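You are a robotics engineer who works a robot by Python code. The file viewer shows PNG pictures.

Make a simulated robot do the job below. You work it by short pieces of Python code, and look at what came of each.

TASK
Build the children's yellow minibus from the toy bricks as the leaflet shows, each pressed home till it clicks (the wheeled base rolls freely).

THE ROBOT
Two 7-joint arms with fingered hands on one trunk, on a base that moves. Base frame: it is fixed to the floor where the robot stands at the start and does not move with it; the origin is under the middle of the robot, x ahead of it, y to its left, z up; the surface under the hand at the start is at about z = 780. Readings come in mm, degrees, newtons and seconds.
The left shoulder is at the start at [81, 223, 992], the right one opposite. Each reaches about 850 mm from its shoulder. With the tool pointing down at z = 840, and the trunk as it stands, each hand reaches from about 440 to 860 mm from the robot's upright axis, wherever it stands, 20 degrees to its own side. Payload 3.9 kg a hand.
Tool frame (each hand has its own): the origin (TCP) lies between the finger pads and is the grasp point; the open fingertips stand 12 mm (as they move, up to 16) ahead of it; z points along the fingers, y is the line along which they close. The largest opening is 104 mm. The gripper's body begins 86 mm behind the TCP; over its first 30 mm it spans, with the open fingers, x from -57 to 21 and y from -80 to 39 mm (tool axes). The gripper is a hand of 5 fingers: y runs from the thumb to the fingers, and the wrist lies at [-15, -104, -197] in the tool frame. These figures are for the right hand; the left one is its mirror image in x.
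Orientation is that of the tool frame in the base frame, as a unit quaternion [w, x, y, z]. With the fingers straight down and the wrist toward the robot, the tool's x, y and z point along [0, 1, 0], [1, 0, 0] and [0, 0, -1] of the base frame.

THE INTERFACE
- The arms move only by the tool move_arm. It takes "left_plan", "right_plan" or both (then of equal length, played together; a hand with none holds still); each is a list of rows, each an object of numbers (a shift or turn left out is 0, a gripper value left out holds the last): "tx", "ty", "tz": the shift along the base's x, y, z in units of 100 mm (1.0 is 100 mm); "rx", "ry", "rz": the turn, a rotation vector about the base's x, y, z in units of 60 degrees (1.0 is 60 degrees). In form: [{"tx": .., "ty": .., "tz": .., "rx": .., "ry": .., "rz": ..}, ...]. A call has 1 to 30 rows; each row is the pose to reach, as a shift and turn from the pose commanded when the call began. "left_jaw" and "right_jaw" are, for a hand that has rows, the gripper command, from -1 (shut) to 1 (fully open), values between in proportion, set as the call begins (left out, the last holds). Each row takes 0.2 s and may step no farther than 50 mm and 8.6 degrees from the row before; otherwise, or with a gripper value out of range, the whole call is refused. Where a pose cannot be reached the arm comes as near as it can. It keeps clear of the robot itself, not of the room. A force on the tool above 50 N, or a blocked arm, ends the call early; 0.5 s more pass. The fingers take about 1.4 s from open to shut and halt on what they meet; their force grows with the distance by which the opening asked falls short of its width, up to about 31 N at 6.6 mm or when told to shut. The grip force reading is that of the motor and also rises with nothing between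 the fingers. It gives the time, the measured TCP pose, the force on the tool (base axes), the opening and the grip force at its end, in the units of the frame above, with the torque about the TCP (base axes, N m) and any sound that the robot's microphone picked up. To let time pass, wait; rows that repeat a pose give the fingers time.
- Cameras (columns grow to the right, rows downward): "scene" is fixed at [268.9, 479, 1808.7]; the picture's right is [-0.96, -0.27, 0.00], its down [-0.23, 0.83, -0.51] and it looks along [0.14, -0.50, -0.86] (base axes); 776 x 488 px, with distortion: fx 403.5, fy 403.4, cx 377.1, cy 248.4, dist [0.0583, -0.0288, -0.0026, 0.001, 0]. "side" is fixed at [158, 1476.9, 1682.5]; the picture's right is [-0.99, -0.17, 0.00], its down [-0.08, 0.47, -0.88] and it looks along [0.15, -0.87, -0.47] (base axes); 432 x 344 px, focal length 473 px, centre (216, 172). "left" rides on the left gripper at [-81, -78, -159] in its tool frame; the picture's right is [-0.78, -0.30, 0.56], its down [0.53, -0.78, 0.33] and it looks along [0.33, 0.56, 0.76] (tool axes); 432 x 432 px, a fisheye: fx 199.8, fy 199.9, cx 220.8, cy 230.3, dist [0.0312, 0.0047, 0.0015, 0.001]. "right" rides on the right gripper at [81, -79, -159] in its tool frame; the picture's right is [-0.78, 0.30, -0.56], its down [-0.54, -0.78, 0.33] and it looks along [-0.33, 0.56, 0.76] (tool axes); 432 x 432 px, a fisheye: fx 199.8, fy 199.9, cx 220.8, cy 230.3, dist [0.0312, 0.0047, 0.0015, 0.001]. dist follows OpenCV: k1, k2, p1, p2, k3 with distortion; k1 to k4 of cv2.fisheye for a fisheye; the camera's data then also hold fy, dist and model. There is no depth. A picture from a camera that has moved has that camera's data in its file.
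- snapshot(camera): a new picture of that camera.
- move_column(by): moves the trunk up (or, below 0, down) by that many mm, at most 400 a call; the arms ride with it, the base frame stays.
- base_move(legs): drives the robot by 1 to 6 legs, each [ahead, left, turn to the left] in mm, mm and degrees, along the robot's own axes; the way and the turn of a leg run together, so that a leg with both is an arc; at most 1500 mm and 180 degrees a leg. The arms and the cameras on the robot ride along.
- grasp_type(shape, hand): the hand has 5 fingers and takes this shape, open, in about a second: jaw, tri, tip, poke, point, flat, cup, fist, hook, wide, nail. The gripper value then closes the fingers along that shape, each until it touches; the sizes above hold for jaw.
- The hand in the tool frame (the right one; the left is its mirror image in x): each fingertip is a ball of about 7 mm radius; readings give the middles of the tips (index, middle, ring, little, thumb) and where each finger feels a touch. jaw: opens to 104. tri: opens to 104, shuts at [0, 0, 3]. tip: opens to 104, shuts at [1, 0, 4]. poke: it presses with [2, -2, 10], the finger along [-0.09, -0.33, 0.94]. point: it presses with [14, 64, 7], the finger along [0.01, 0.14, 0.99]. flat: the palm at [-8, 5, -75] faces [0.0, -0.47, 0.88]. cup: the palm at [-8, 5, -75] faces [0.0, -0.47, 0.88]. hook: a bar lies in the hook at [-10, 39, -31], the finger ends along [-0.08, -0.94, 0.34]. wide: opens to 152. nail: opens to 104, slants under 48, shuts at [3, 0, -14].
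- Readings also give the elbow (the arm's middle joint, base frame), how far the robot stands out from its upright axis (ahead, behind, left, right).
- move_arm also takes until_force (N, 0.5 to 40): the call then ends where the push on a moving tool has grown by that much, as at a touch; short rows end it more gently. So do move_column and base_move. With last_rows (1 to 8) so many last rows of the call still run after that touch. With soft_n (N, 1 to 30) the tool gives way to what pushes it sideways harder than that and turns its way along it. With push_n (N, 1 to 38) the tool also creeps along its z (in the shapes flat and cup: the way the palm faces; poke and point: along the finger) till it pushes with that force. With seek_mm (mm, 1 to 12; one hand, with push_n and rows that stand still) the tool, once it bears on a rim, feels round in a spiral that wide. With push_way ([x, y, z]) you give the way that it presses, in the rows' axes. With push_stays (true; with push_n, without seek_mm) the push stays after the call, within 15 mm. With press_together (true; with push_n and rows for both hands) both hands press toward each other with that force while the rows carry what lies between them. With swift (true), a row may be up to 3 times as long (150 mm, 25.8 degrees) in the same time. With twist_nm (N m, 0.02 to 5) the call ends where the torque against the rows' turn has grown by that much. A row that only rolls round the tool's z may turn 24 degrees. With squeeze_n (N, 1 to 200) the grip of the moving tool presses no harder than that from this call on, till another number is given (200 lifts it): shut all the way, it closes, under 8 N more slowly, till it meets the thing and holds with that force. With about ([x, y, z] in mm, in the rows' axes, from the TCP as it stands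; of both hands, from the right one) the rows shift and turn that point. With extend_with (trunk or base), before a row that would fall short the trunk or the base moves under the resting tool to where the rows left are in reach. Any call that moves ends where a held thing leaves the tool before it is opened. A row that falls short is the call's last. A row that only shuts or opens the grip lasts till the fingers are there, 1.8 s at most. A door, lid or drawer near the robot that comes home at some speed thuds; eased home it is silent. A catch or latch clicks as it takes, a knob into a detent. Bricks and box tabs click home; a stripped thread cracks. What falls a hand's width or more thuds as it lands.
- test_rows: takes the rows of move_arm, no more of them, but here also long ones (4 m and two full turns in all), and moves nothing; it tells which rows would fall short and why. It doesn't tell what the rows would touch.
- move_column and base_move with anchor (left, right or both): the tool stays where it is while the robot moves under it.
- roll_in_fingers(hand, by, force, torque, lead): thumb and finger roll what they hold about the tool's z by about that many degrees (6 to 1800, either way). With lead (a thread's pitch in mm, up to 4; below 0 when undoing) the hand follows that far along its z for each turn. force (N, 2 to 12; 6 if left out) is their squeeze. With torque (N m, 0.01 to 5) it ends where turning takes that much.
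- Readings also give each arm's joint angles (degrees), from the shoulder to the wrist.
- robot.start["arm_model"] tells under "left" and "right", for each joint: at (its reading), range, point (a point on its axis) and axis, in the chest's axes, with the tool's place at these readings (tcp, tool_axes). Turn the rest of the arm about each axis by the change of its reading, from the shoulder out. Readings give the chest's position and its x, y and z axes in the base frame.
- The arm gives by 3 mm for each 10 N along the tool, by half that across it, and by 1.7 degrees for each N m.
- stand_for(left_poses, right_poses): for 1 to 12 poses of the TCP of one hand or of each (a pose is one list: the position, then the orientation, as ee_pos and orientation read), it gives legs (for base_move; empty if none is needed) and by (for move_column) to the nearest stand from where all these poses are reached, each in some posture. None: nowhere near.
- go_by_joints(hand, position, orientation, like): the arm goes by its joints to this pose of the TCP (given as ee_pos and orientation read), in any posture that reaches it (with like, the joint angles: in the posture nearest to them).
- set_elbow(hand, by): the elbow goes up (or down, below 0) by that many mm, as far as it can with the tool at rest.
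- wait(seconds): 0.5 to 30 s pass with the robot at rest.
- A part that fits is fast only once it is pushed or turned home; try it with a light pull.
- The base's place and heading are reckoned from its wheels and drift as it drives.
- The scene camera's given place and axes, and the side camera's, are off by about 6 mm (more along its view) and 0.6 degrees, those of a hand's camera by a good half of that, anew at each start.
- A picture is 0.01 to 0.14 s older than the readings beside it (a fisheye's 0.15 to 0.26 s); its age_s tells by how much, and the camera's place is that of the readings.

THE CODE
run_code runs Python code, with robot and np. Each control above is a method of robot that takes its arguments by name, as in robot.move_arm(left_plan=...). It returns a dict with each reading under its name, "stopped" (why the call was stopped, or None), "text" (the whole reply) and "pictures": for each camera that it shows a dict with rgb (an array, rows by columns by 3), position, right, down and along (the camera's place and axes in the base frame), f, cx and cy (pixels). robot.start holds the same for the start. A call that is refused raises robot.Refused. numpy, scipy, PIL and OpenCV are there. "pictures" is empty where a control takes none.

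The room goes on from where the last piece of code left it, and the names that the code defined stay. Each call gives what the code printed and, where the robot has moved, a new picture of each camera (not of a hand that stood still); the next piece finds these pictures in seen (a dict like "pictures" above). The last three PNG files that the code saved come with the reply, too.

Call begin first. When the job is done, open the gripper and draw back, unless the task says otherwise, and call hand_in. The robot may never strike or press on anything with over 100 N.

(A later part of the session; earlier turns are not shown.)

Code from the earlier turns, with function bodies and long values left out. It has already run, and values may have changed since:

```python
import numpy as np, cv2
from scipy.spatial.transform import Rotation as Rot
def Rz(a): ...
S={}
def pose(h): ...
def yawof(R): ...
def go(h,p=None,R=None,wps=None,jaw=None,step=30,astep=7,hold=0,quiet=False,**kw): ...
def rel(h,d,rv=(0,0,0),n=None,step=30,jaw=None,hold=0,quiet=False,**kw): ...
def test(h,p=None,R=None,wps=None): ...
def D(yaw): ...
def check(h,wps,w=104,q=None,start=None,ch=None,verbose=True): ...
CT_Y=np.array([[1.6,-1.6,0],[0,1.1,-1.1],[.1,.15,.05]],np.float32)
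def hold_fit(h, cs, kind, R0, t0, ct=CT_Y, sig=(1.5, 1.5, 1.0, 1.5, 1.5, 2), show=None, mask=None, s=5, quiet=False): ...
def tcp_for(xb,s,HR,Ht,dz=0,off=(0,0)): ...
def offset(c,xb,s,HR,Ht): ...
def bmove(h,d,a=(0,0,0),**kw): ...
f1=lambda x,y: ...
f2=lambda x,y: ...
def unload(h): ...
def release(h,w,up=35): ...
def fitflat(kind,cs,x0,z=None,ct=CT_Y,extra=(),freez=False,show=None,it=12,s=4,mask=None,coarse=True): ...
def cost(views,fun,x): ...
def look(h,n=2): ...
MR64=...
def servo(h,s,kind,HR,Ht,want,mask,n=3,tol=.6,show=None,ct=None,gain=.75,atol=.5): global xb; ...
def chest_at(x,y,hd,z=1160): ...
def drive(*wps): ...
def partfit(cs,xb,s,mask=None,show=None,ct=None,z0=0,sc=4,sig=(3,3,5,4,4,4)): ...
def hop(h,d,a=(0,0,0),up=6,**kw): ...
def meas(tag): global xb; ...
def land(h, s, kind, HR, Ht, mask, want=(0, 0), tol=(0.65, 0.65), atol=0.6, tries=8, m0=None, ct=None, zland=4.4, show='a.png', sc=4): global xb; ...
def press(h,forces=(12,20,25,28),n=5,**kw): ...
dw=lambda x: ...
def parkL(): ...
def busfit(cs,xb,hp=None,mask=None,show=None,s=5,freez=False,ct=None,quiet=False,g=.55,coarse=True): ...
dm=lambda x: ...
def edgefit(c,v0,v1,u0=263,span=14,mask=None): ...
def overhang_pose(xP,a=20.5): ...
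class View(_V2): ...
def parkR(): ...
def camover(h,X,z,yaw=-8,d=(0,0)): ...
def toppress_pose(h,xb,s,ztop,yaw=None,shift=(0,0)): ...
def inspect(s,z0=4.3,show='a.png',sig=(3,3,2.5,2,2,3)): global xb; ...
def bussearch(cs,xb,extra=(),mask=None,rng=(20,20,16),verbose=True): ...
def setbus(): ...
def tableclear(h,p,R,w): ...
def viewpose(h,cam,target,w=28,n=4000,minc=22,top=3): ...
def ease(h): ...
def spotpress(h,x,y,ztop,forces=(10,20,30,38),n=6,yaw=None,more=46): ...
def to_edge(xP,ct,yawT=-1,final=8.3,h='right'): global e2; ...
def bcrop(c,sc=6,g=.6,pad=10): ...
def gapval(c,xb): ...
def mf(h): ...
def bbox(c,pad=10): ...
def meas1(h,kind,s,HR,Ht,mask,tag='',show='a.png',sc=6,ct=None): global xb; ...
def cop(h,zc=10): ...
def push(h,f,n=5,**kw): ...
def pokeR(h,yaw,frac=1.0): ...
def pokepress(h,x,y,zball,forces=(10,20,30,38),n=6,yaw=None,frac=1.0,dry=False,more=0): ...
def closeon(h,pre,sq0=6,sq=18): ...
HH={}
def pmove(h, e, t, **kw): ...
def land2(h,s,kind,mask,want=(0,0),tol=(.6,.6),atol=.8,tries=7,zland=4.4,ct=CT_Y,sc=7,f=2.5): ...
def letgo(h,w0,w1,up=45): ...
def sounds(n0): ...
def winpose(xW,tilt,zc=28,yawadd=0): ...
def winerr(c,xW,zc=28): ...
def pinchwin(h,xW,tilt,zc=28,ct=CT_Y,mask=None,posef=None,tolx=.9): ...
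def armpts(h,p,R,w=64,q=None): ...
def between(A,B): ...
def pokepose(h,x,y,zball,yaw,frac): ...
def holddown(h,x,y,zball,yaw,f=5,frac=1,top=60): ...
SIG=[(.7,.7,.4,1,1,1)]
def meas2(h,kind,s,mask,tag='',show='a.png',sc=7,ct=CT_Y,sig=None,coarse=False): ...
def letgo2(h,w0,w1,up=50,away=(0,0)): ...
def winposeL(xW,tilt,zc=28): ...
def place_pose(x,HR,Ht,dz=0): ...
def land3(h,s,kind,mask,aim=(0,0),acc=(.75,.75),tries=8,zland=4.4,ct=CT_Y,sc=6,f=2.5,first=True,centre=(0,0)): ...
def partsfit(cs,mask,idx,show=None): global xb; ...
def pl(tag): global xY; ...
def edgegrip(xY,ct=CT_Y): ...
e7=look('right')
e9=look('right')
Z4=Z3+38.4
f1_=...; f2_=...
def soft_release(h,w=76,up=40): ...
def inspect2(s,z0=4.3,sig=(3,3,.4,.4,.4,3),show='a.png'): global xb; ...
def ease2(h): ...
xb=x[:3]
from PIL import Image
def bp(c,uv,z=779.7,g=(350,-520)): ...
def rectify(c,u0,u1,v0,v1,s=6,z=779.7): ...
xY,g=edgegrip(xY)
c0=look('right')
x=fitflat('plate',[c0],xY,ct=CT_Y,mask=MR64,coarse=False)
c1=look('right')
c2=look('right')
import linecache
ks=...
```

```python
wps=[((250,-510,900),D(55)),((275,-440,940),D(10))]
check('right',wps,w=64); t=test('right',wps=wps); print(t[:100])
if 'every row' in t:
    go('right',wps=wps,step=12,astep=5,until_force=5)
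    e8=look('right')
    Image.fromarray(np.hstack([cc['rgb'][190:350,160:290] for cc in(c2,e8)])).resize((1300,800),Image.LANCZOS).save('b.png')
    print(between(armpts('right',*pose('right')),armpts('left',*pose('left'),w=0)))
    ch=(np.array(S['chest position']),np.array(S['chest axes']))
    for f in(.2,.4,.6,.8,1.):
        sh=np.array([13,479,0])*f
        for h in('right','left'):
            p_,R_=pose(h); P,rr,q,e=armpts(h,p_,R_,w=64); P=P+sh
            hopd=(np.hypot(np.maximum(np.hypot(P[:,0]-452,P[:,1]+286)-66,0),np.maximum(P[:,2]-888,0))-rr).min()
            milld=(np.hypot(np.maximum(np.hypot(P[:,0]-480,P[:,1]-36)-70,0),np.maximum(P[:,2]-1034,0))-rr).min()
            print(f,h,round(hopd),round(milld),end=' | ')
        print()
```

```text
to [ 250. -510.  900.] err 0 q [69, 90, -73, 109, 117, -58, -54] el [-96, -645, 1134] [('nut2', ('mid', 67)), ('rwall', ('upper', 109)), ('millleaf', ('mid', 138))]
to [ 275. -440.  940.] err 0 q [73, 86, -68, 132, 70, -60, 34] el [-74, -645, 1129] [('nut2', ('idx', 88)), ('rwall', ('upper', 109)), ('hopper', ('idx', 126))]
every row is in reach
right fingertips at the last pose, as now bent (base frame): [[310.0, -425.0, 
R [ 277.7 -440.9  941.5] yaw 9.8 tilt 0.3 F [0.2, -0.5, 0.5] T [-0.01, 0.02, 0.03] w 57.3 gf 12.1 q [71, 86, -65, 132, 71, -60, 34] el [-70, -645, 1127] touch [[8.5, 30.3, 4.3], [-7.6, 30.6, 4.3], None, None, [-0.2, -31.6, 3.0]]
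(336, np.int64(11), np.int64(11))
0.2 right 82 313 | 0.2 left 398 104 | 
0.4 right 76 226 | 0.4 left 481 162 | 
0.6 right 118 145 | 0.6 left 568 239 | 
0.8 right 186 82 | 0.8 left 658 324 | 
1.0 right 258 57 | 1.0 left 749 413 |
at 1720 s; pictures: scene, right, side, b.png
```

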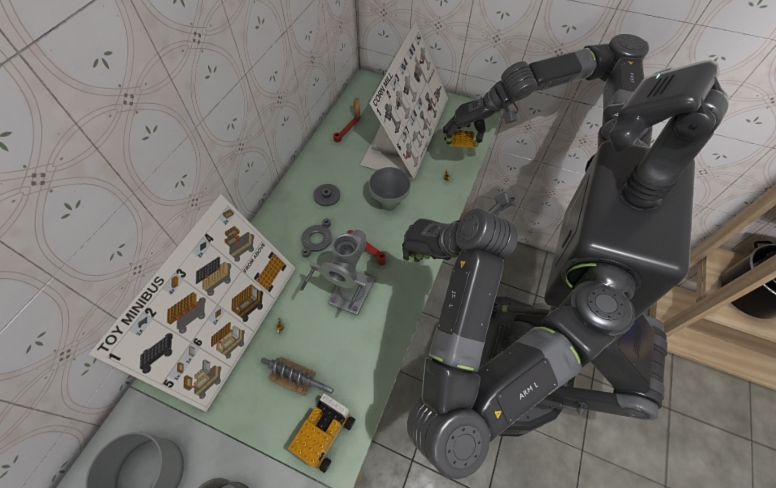

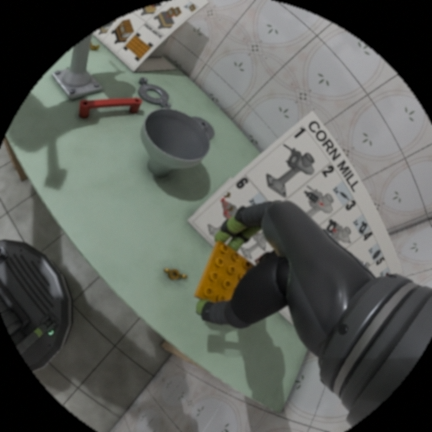

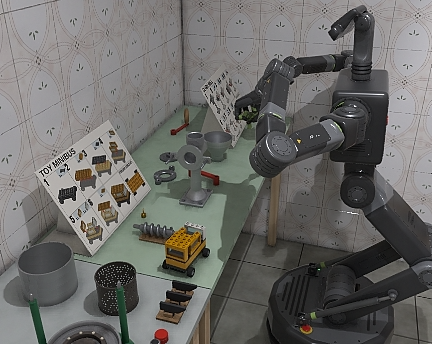

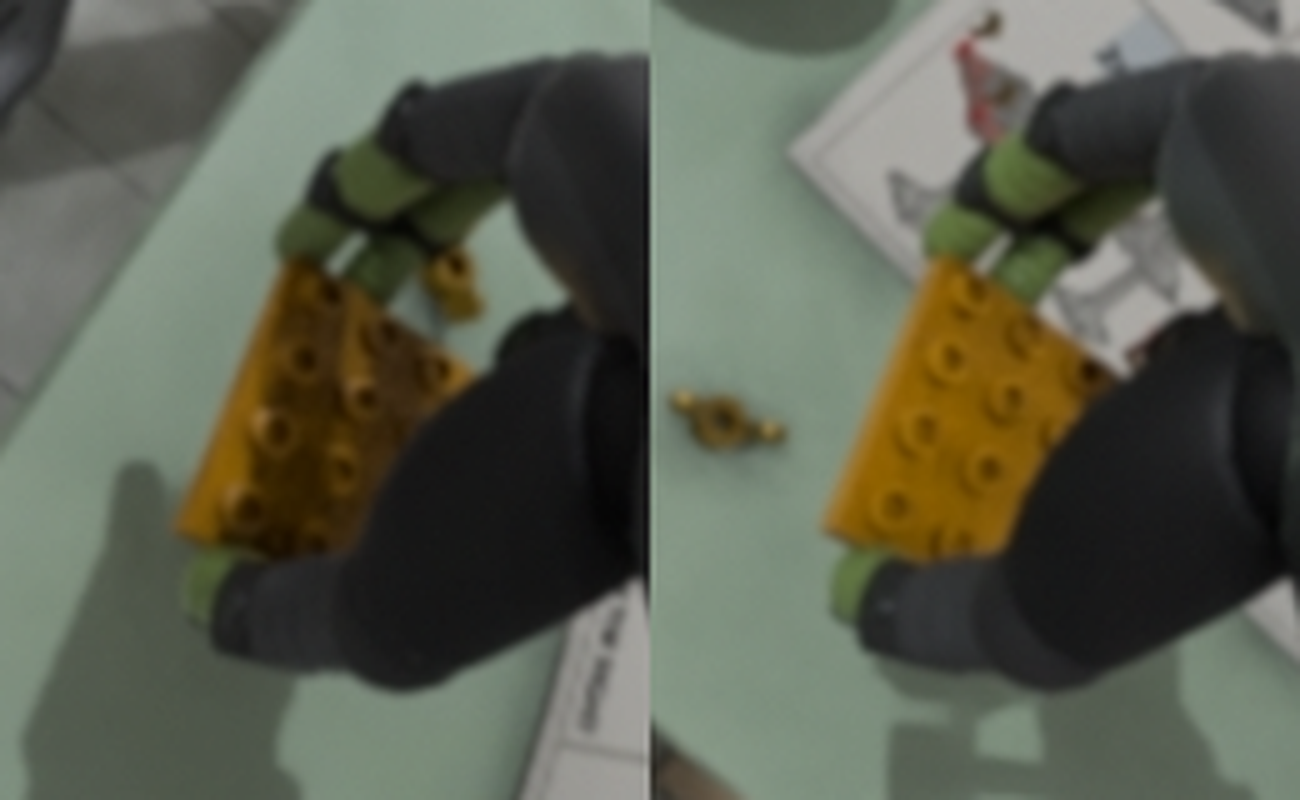

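```python
e8b=e8
r=drive((-54,385,-8))
R0=np.diag([1,-1,-1.])
e9b=look('right'); HRb,Htb=hold_fit('right',[c2,e8b,e9b],'plate',R0,np.array([-21.2,-1.4,6.0]),mask=MR64,sig=(1,1,.4,.7,.7,1),show='a.png',s=6)
print('first roof plate, same fit:'); _=hold_fit('right',[e7,e9,f1_],'plate',R0,np.array([-21.2,-1.4,6.0]),mask=MR64,sig=(1,1,.4,.7,.7,1))
Image.fromarray(np.hstack([cc['rgb'][190:350,160:290] for cc in(e9,e9b)])).resize((1300,800),Image.LANCZOS).save('b.png')
```

```text
L [ 303.5  514.2 1080.6] yaw -23.9 tilt 0.2 F [-0.3, 0.1, 1.0] T [0.02, -0.02, 0.02] w 0.0 gf 0.0 q [92, 61, -50, 139, 86, -97, 58] el [203, 841, 1146] 
R [289.6  24.  942. ] yaw 10.2 tilt 0.3 F [-0.4, 0.1, -0.4] T [0.0, -0.03, -0.01] w 57.3 gf 12.2 q [70, 86, -65, 132, 71, -60, 34] el [-55, -183, 1127] touch [[9.1, 30.9, 4.6], [-7.9, 31.1, 4.1], None, None, [0.4, -31.9, 3.3]]
[-63.3, 373.2, -7.2]
in hand t [-21.06  -1.62   6.54] up [  1.84   0.22 -57.27] x axis angle 1.19 sd [0.14 0.14 0.23 0.22 0.31 0.14] rms 1.30
first roof plate, same fit:
in hand t [-22.92  -1.45   6.18] up [  0.01  -0.14 -57.3 ] x axis angle 0.31 sd [0.15 0.15 0.25 0.25 0.38 0.15] rms 1.20
at 1724 s; pictures: scene, right, left, side, a.png, b.png
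```

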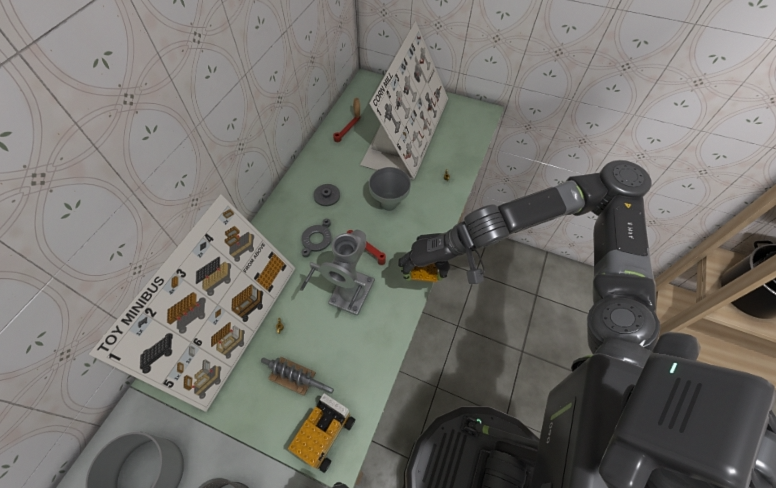

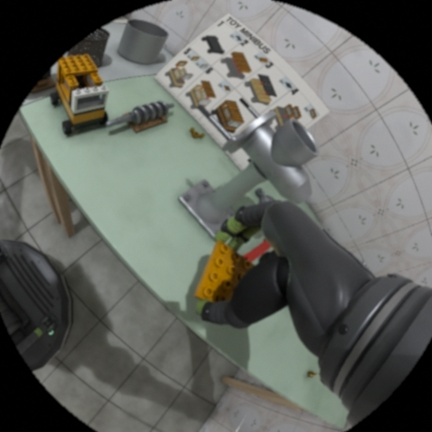

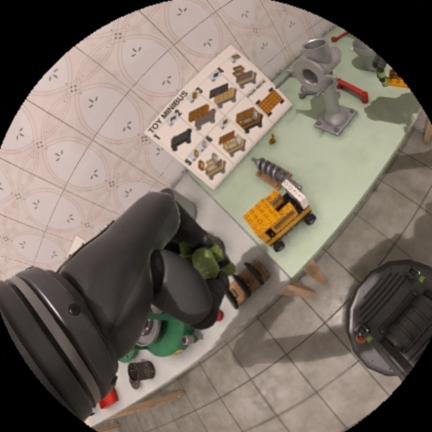

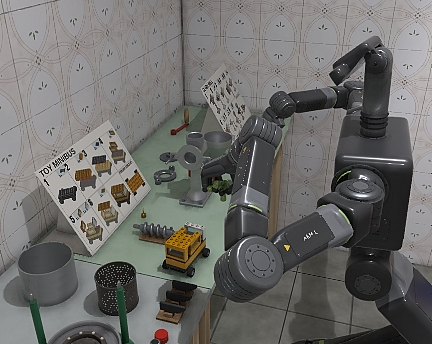

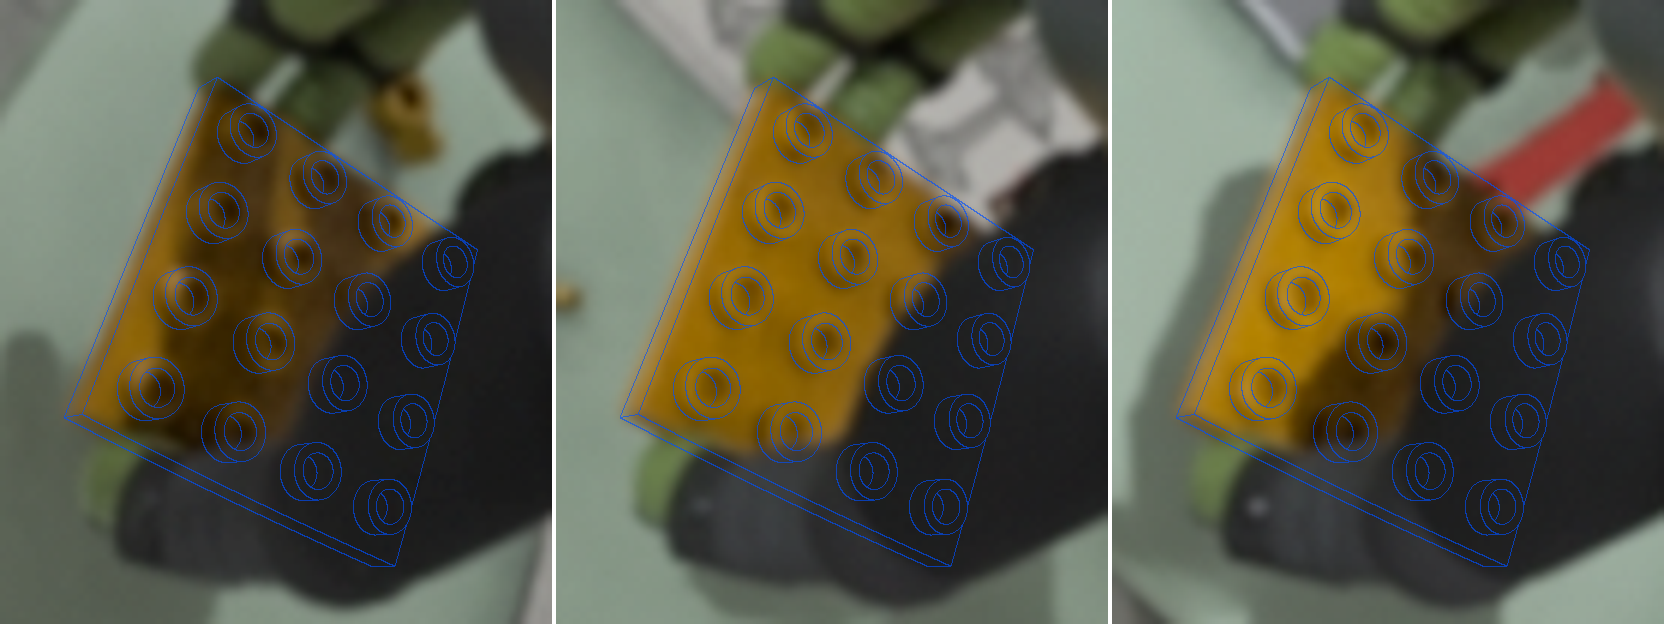

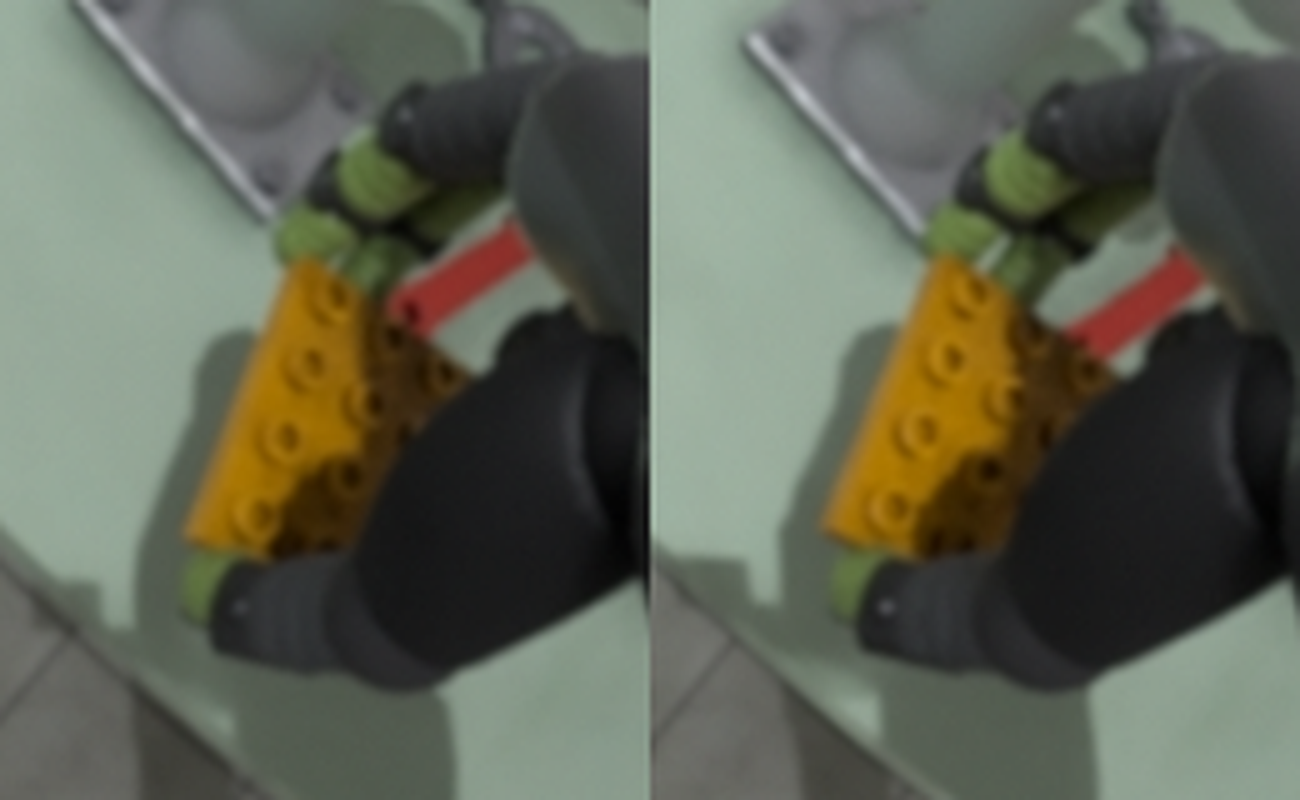

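```python
for name,cs in(('first',[e7,e9,f1_,f2_]),('first e9',[e9]),('now',[c2,e8b,e9b]),('now e9b',[e9b]),('now e8b',[e8b])):
    print(name)
    _=hold_fit('right',cs,'plate',R0,np.array([-21.7,-1.4,6.3]),mask=MR64,sig=(3,3,.02,.02,.02,2)); 
    _=hold_fit('right',cs,'plate',R0,np.array([-21.7,-1.4,6.3]),mask=MR64,sig=(3,3,1,3,3,2))
```

```text
first
in hand t [-23.11  -1.31   6.3 ] up [  0.   -0.  -57.3] x axis angle 0.08 sd [0.05 0.08 0.02 0.02 0.02 0.12] rms 1.22
in hand t [-23.53  -0.94   6.91] up [  0.44  -0.27 -57.3 ] x axis angle 0.01 sd [0.17 0.17 0.3  0.3  0.44 0.16] rms 1.22
first e9
in hand t [-22.94  -1.51   6.3 ] up [ -0.    0.  -57.3] x axis angle 0.28 sd [0.11 0.11 0.02 0.02 0.02 0.22] rms 1.49
in hand t [-22.72  -1.66   5.96] up [ -0.17   0.09 -57.3 ] x axis angle 0.14 sd [0.26 0.24 0.4  0.38 0.58 0.25] rms 1.49
now
in hand t [-20.44  -1.87   6.3 ] up [  0.    0.  -57.3] x axis angle 1.06 sd [0.05 0.07 0.02 0.02 0.02 0.12] rms 1.31
in hand t [-21.69  -0.97   7.66] up [  2.2   -0.42 -57.26] x axis angle 1.03 sd [0.15 0.15 0.26 0.26 0.37 0.15] rms 1.30
now e9b
in hand t [-20.19  -2.01   6.3 ] up [  0.   -0.  -57.3] x axis angle 1.19 sd [0.09 0.09 0.02 0.02 0.02 0.19] rms 1.63
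in hand t [-21.96  -0.36   7.82] up [  3.21  -1.5  -57.19] x axis angle 0.61 sd [0.24 0.23 0.38 0.39 0.53 0.23] rms 1.62
now e8b
in hand t [-20.39  -2.01   6.3 ] up [  0.    0.  -57.3] x axis angle 1.27 sd [0.07 0.1  0.02 0.02 0.02 0.17] rms 1.16
in hand t [-20.89  -1.88   6.69] up [  1.21   0.67 -57.28] x axis angle 1.52 sd [0.25 0.24 0.39 0.37 0.56 0.21] rms 1.15
at 1724 s; pictures: none, as the robot has not moved
```

```python
HR=Rot.from_rotvec([0,-1.5,1.0],degrees=True).as_matrix()@R0; print(HR[:,2]*57.3,np.degrees(np.arctan2(HR[1,0],HR[0,0])))
Ht=np.array([-20.6,-1.35,6.4]); HH['right']=(HR,Ht)
s=('plate',1,-32,0,0,Z4)
go('left',(300,705,1050),D(-30),step=25)
pT,RT=tcp_for(xb,s,HR,Ht,dz=3); print(pT,yawof(RT))
wps=[((295,160,965),D(0)),((375,290,965),D(-12)),(pT+[0,0,55],RT),(pT+[0,0,25],RT),(pT,RT)]
check('right',wps,w=64); t=test('right',wps=wps); print(t[:100])
if 'every row' in t:
    go('right',wps=wps[:2],step=20,astep=6); g1_=look('right')
    xb=bussearch([g1_],xb,mask=MR64,rng=(20,20,4)); xb=busfit([g1_],xb,hp=('plate',HR,Ht),mask=MR64,show='a.png')
```

```text
[  1.5    0.01 -57.28] 1.0002285117864884
L [ 300.   704.8 1049.3] yaw -29.9 tilt 0.2 F [0.6, -0.9, -0.1] T [0.02, 0.01, 0.0] w 0.0 gf 0.0 q [79, 107, -53, 130, 106, -68, 4] el [-37, 910, 1165] 
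[420.57 396.71 884.84] -14.189619121757046
to [295. 160. 965.] err 0 q [79, 56, -67, 141, 57, -93, 71] el [102, -136, 1092] [('mill', ('mid', 63)), ('bus', ('idx', 193)), ('bar', ('mid', 198))]
to [375. 290. 965.] err 0 q [84, 22, -75, 117, 49, -107, 88] el [234, 5, 1088] [('mill', ('mid', 60)), ('bus', ('idx', 78)), ('auger', ('idx', 133))]
to [420.57 396.71 939.84] err 0 q [84, 3, -79, 96, 43, -102, 91] el [263, 109, 1082] [('bus', ('mid', 37)), ('auger', ('mid', 121)), ('mill', ('upper', 122))]
to [420.57 396.71 909.84] err 0 q [81, 3, -82, 96, 41, -100, 92] el [260, 107, 1066] [('bus', ('idx', 7)), ('auger', ('mid', 98)), ('mill', ('upper', 116))]
to [420.57 396.71 884.84] err 0 q [79, 4, -84, 95, 38, -98, 93] el [257, 107, 1053] [('bus', ('thumb', -6)), ('auger', ('mid', 82)), ('mill', ('upper', 113))]
every row is in reach
right fingertips at the last pose, as now bent (base frame): [[459.0, 394.0, 8
R [376.4 289.1 961.8] yaw -12.1 tilt 0.3 F [-0.1, -0.4, -0.8] T [-0.01, 0.02, 0.02] w 57.3 gf 12.2 q [88, 23, -80, 118, 51, -103, 91] el [234, -1, 1109] touch [[8.3, 32.4, 4.4], [-7.9, 30.2, 4.2], None, None, [-1.0, -32.1, 2.5]]
search [424.05 406.41  75.22]
bus [423.74 406.35  75.15] sd [0.03 0.03 0.04] rms 2.21
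at 1731 s; pictures: scene, right, left, side, a.png
```

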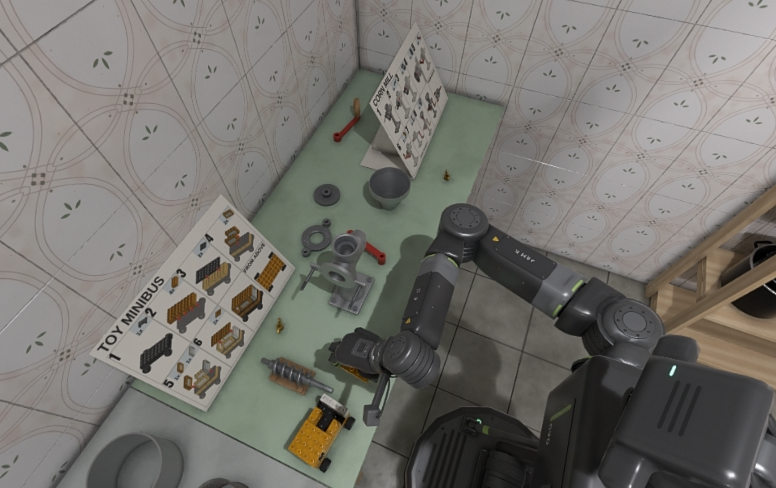

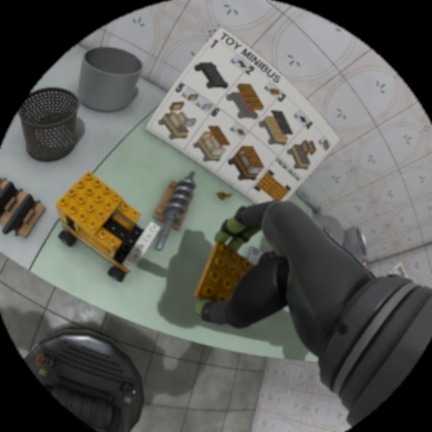

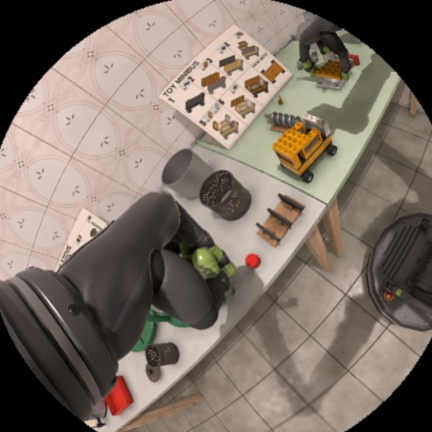

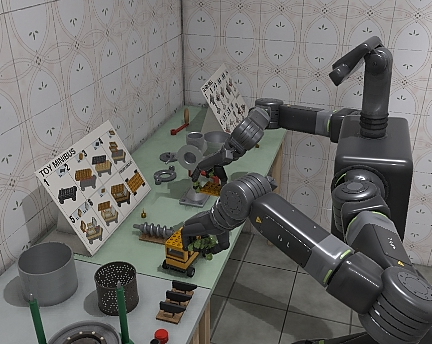

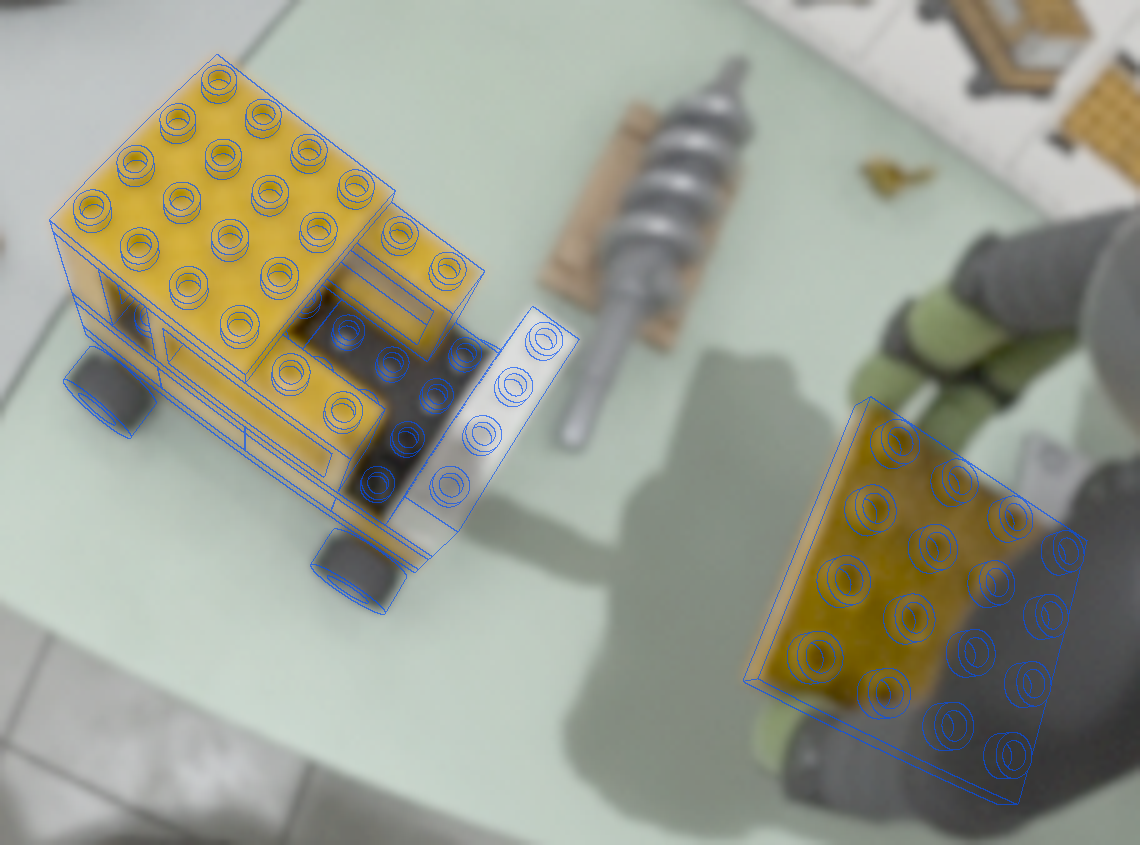

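```python
SIG[0]=(.02,.02,.02,.03,.03,.03)
pT,RT=tcp_for(xb,s,HR,Ht,dz=22); pT=pT+Rz(xb[2])@[-3,0,0]
go('right',wps=[(pT+[0,0,32],RT),(pT,RT)],step=12,astep=5); g2_=look('right')
xb=busfit([g1_,g2_],xb,hp=('plate',HR,Ht),mask=MR64); offset(g2_,xb,s,HR,Ht)
c,d,a=meas2('right','plate',s,MR64,'now')
e=np.array([-3,0,10])-d; bmove('right',pmove('right',e,-a*[.8,.8,1]),-a*[.8,.8,1],n=5,until_force=3,quiet=True)
c,d,a=meas2('right','plate',s,MR64,'low')
```

```text
R [420.3 390.7 904.7] yaw -13.8 tilt 1.6 F [-0.4, 0.9, 0.5] T [-0.02, -0.01, 0.02] w 57.3 gf 12.2 q [84, 5, -86, 97, 44, -97, 94] el [261, 99, 1083] touch [[9.5, 31.2, 4.2], [-8.4, 30.9, 4.1], None, None, [-0.2, -31.8, 2.4]]
bus [423.96 406.34  74.98] sd [0.03 0.02 0.03] rms 2.26
offset along,across,up [-4.77  0.12 22.71] turn [ 0.2  -0.19  0.26]
now Ht [-20.62  -1.35   6.39] rms 1.32 2.30 bus [424.22 406.31  74.97] offset along,across,up [-4.83  0.36 22.77] turn [ 0.19 -0.2   0.28]
low Ht [-20.63  -1.36   6.39] rms 1.39 2.32 bus [424.48 406.48  74.89] offset along,across,up [-2.65 -0.51 11.12] turn [ 0.21 -0.15  0.28]
at 1737 s; pictures: scene, right, side, a.png
```

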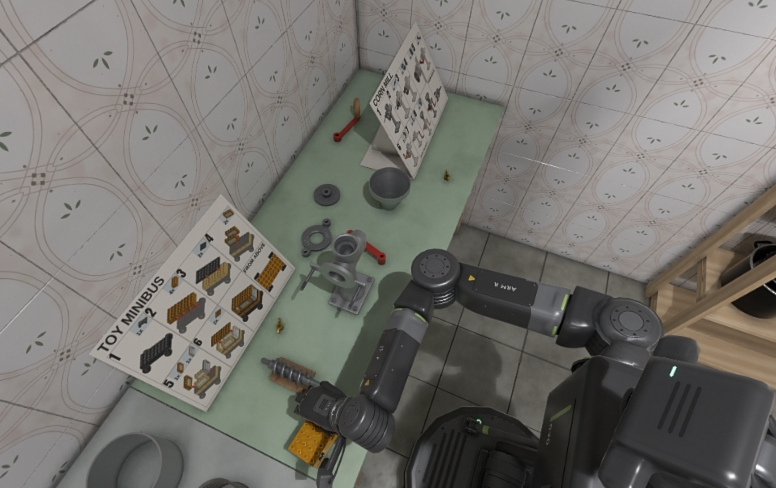

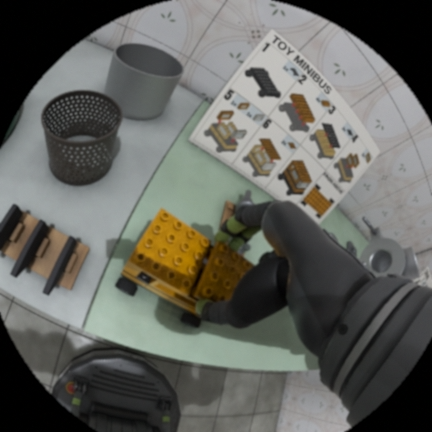

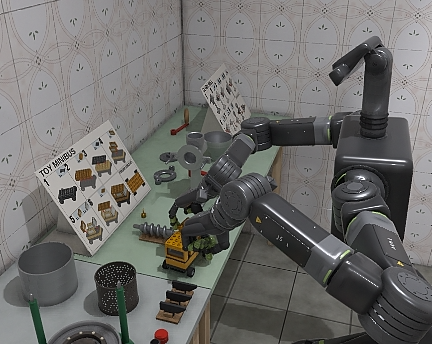

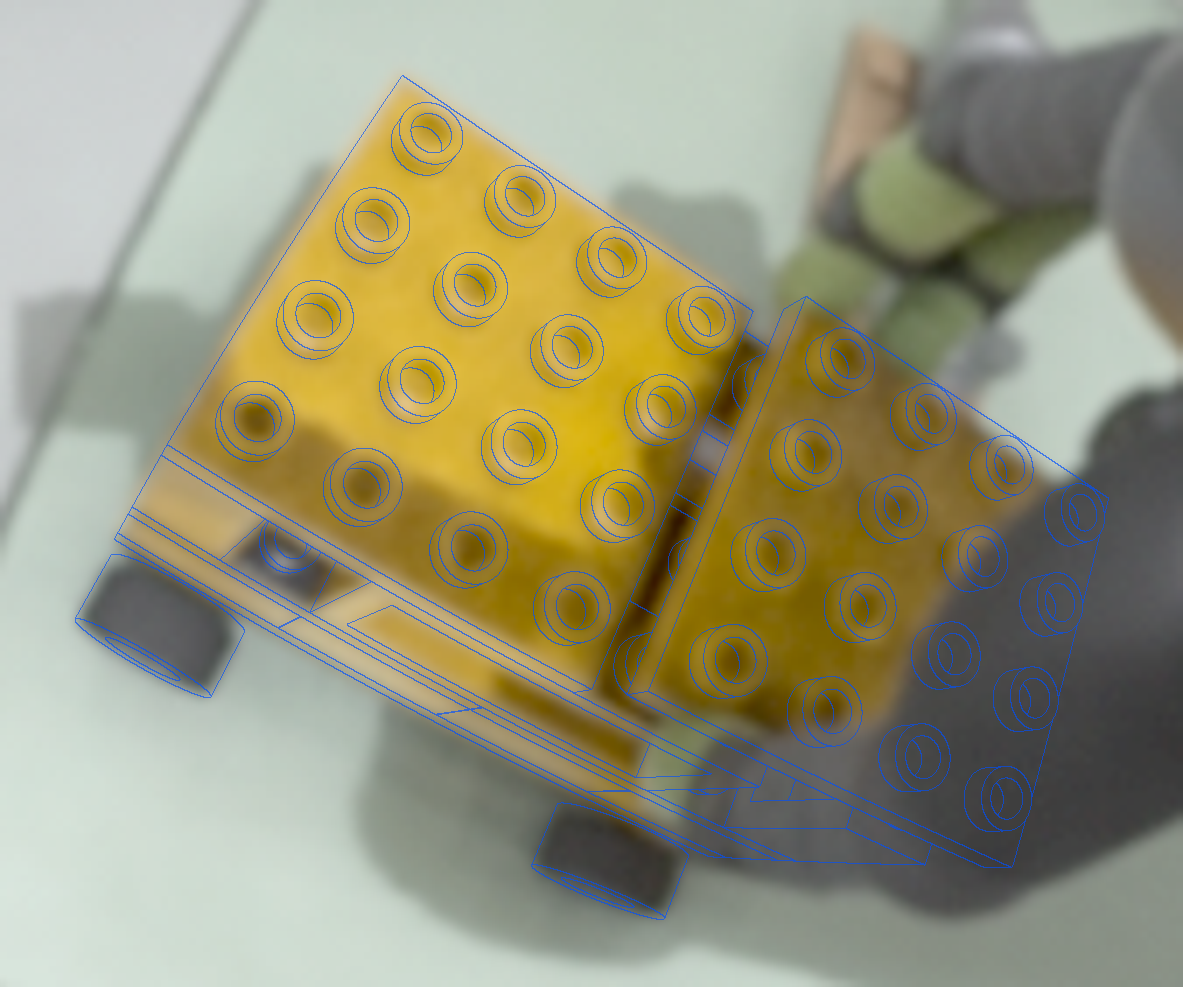

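```python
e=np.array([-2,0,7.5])-d; bmove('right',pmove('right',e,-a*[.7,.7,.85]),-a*[.7,.7,.85],n=4,until_force=3,quiet=True)
c,d,a=meas2('right','plate',s,MR64,'hover',show=None)
r=rel('right',(0,0,0),n=5,push_n=2,push_way=[0,0,-1]); c,d,a=meas2('right','plate',s,MR64,'landed F%.1f'%S['right_force'][2])
print(mf('right'),S['right_ft_torque'])
_=hold_fit('right',[c],'plate',R0,np.array([-21.7,-1.4,6.3]),mask=MR64,sig=(3,3,.02,.02,.02,2)); 
_=hold_fit('right',[c],'plate',R0,np.array([-21.7,-1.4,6.3]),mask=MR64,sig=(3,3,1,3,3,2))
```

```text
hover Ht [-20.63  -1.36   6.39] rms 1.33 2.20 bus [423.86 405.8   74.87] offset along,across,up [-2.1  -0.74  6.39] turn [ 0.16  0.02 -0.25]
R [420.9 392.8 886.3] yaw -14.4 tilt 1.5 F [-0.31, 0.12, 0.24] T [-0.04, -0.01, 0.0] w 58.1 gf 11.8 q [82, 5, -87, 96, 42, -96, 95] el [262, 98, 1069] touch [[8.6, 31.4, 3.8], [-8.4, 31.4, 3.0], None, None, [-0.1, -31.3, 3.1]]
landed F1.4 Ht [-20.63  -1.36   6.39] rms 1.44 2.25 bus [424.14 406.42  74.89] offset along,across,up [-2.08 -0.25  3.91] turn [ 0.1  -0.14 -0.2 ]
[-0.34  0.22  1.96] [0.01, 0.01, 0.01]
in hand t [-21.62  -0.78   6.3 ] up [  0.   -0.  -57.3] x axis angle 0.74 sd [0.3  0.29 0.02 0.02 0.02 0.52] rms 1.43
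in hand t [-21.03  -1.39   5.64] up [  1.42  -0.77 -57.28] x axis angle 1.00 sd [0.63 0.49 0.78 0.96 1.45 0.56] rms 1.42
at 1741 s; pictures: scene, right, side, a.png
```

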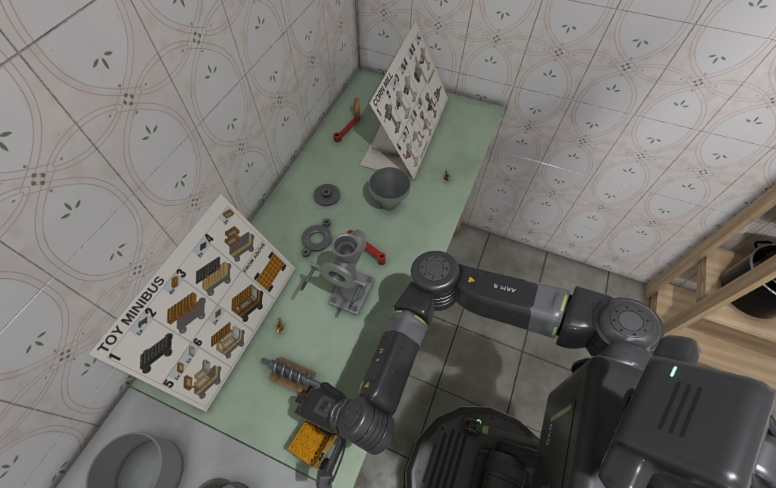

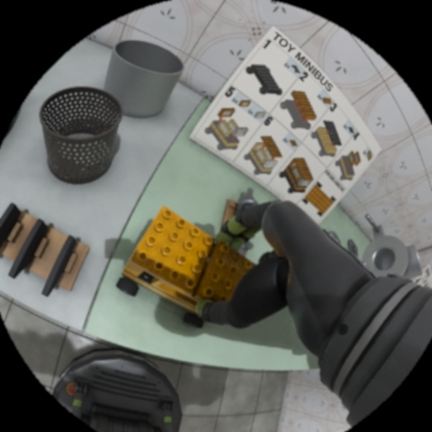

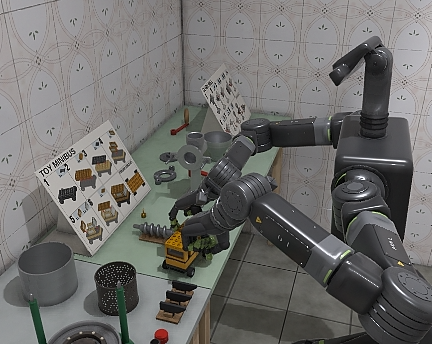

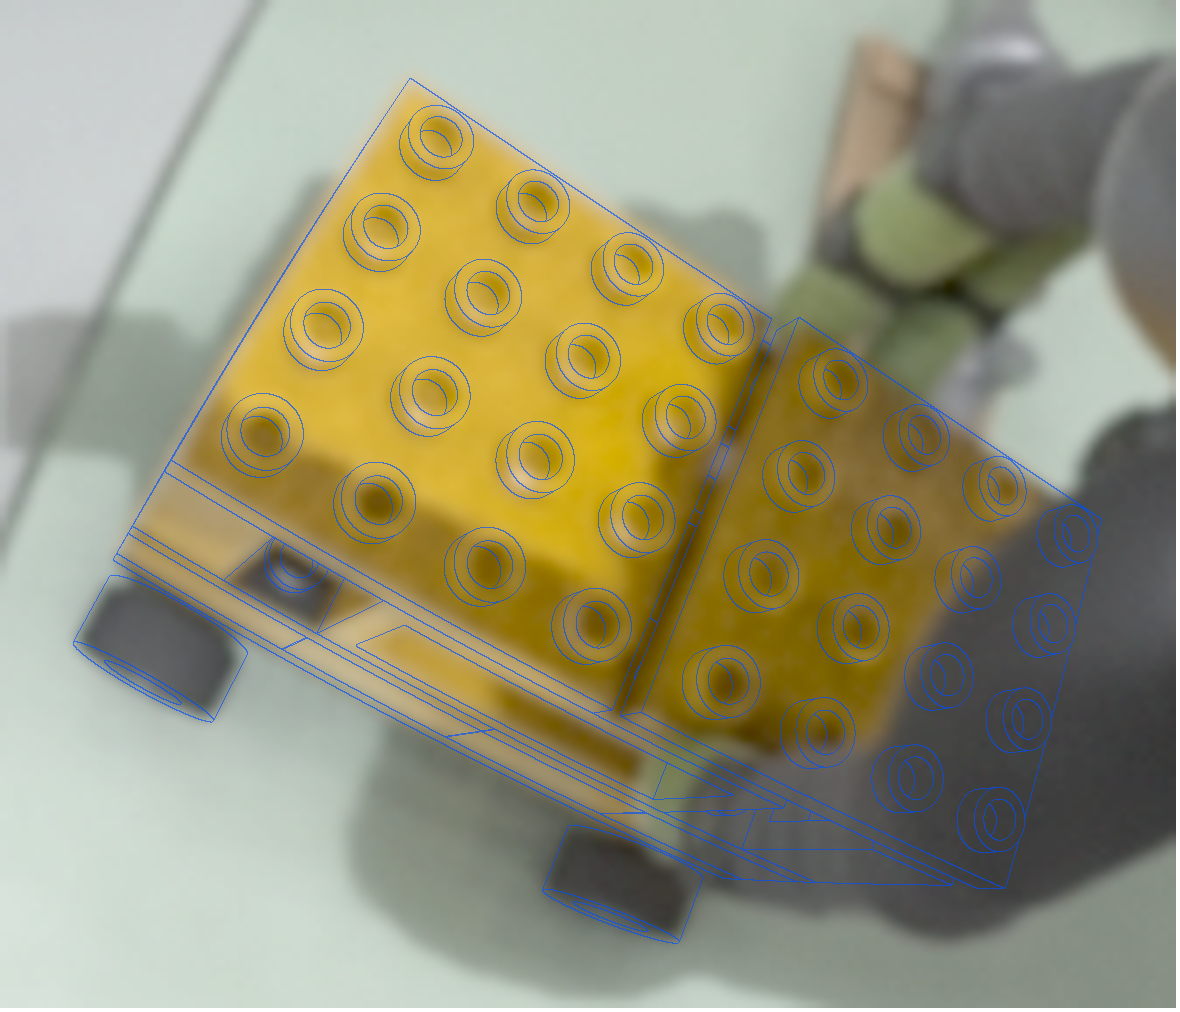

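```python
bmove('right',np.array([0,0,1.3]),np.zeros(3),n=3,quiet=True); c,d,a=meas2('right','plate',s,MR64,'up',show=None); print(S['right_force'])
for i in range(5):
    e=np.array([.1,0,5.1])-d; e[0]=min(e[0],1.2); e[1]*=.6; e[2]*=.6
    if d[0]>-.35: break
    bmove('right',e,np.zeros(3),n=4,quiet=True,until_force=3); c,d,a=meas2('right','plate',s,MR64,'slide',show='a.png'); print(S['right_force'])
```

```text
up Ht [-20.63  -1.35   6.39] rms 1.45 2.25 bus [424.05 406.5   74.91] offset along,across,up [-2.7  -0.2   4.41] turn [ 0.07 -0.12 -0.23]
[0.3, 0.1, 0.1]
slide Ht [-20.63  -1.35   6.38] rms 1.50 2.39 bus [424.54 408.34  74.85] offset along,across,up [-2.31 -0.39  4.86] turn [ 0.24 -0.06 -0.2 ]
[-1.0, -0.4, -0.6]
slide Ht [-20.63  -1.35   6.38] rms 1.42 2.22 bus [424.77 408.23  74.95] offset along,across,up [-1.32  0.86  3.46] turn [ 0.12 -0.08 -0.31]
[0.1, 0.9, 0.8]
slide Ht [-20.63  -1.36   6.38] rms 1.34 2.17 bus [424.09 408.42  74.94] offset along,across,up [-0.5  -1.18  5.11] turn [ 0.14 -0.09 -0.17]
[-0.2, 0.2, -0.8]
slide Ht [-20.63  -1.36   6.38] rms 1.42 2.24 bus [424.4  408.09  74.84] offset along,across,up [-0.04  0.1   4.65] turn [ 0.18 -0.07 -0.13]
[0.4, 0.5, 0.1]
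at 1749 s; pictures: scene, right, side, a.png
```

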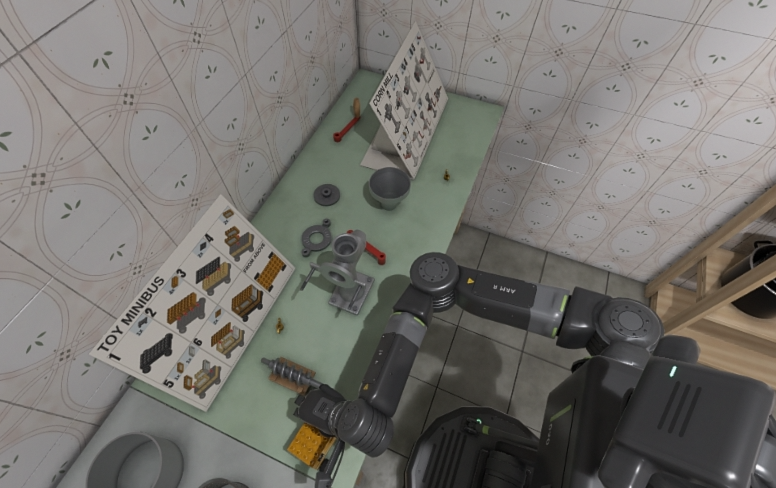

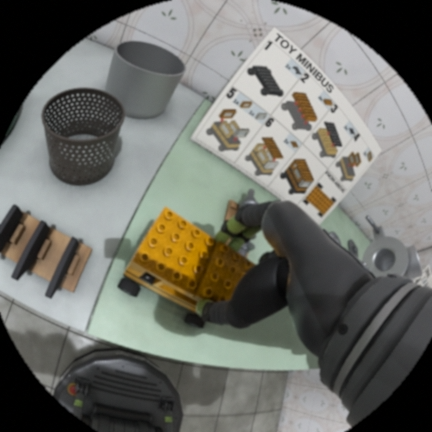

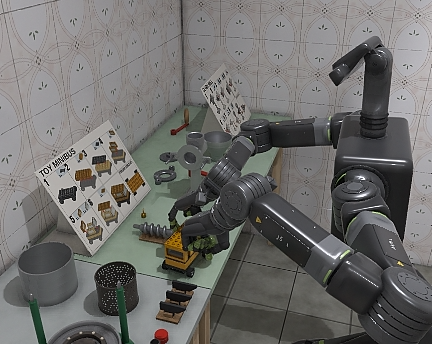

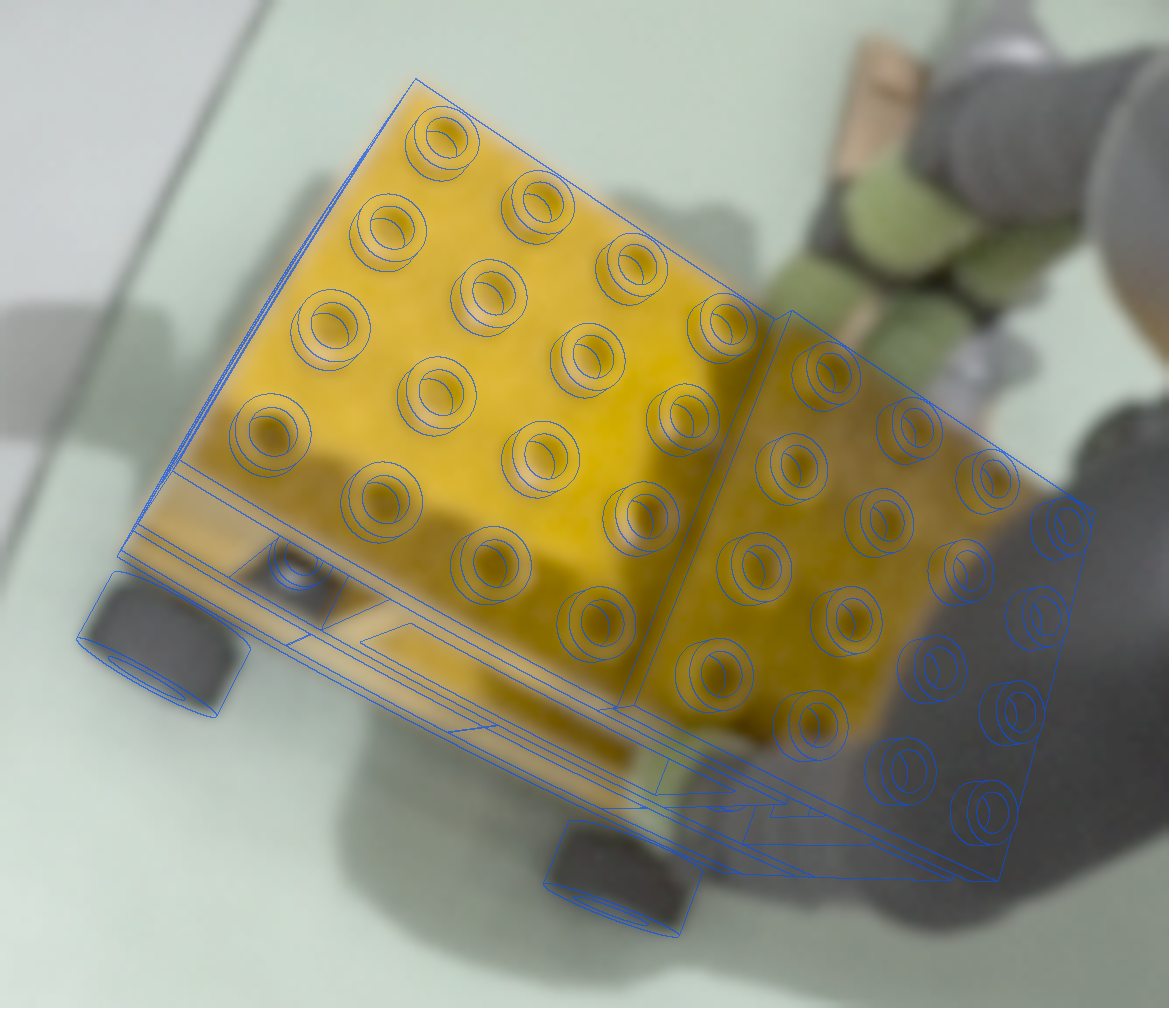

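```python
r=rel('right',(0,0,0),n=5,push_n=1.5,push_way=[0,0,-1],quiet=True); c,d,a=meas2('right','plate',s,MR64,'landed F%.1f'%S['right_force'][2]); print(mf('right'))
_=hold_fit('right',[c],'plate',R0,np.array([-21.7,-1.4,6.3]),mask=MR64,sig=(3,3,.02,.02,.02,2))
x=partfit([c],xb,s,mask=MR64,z0=4.3,sig=(3,3,.2,.3,.3,3))
Image.fromarray(bcrop(c,8,g=.7)).save('b.png')
```

```text
landed F1.2 Ht [-20.64  -1.36   6.38] rms 1.41 2.23 bus [424.32 407.38  74.6 ] offset along,across,up [ 0.16 -0.62  3.02] turn [ 0.05 -0.08  0.08]
[1.07 0.19 1.81]
in hand t [-20.39  -1.45   6.3 ] up [  0.   -0.  -57.3] x axis angle 0.33 sd [0.24 0.32 0.02 0.02 0.02 0.47] rms 1.39
bus [424.3  407.34  74.61] part offset [ 1.5  -0.1   4.49] turn [-0.24 -0.13  0.58] sd [0.2  0.23 0.19 0.27 0.29 0.4 ] rms 2.20
at 1752 s; pictures: scene, side, a.png, b.png
```

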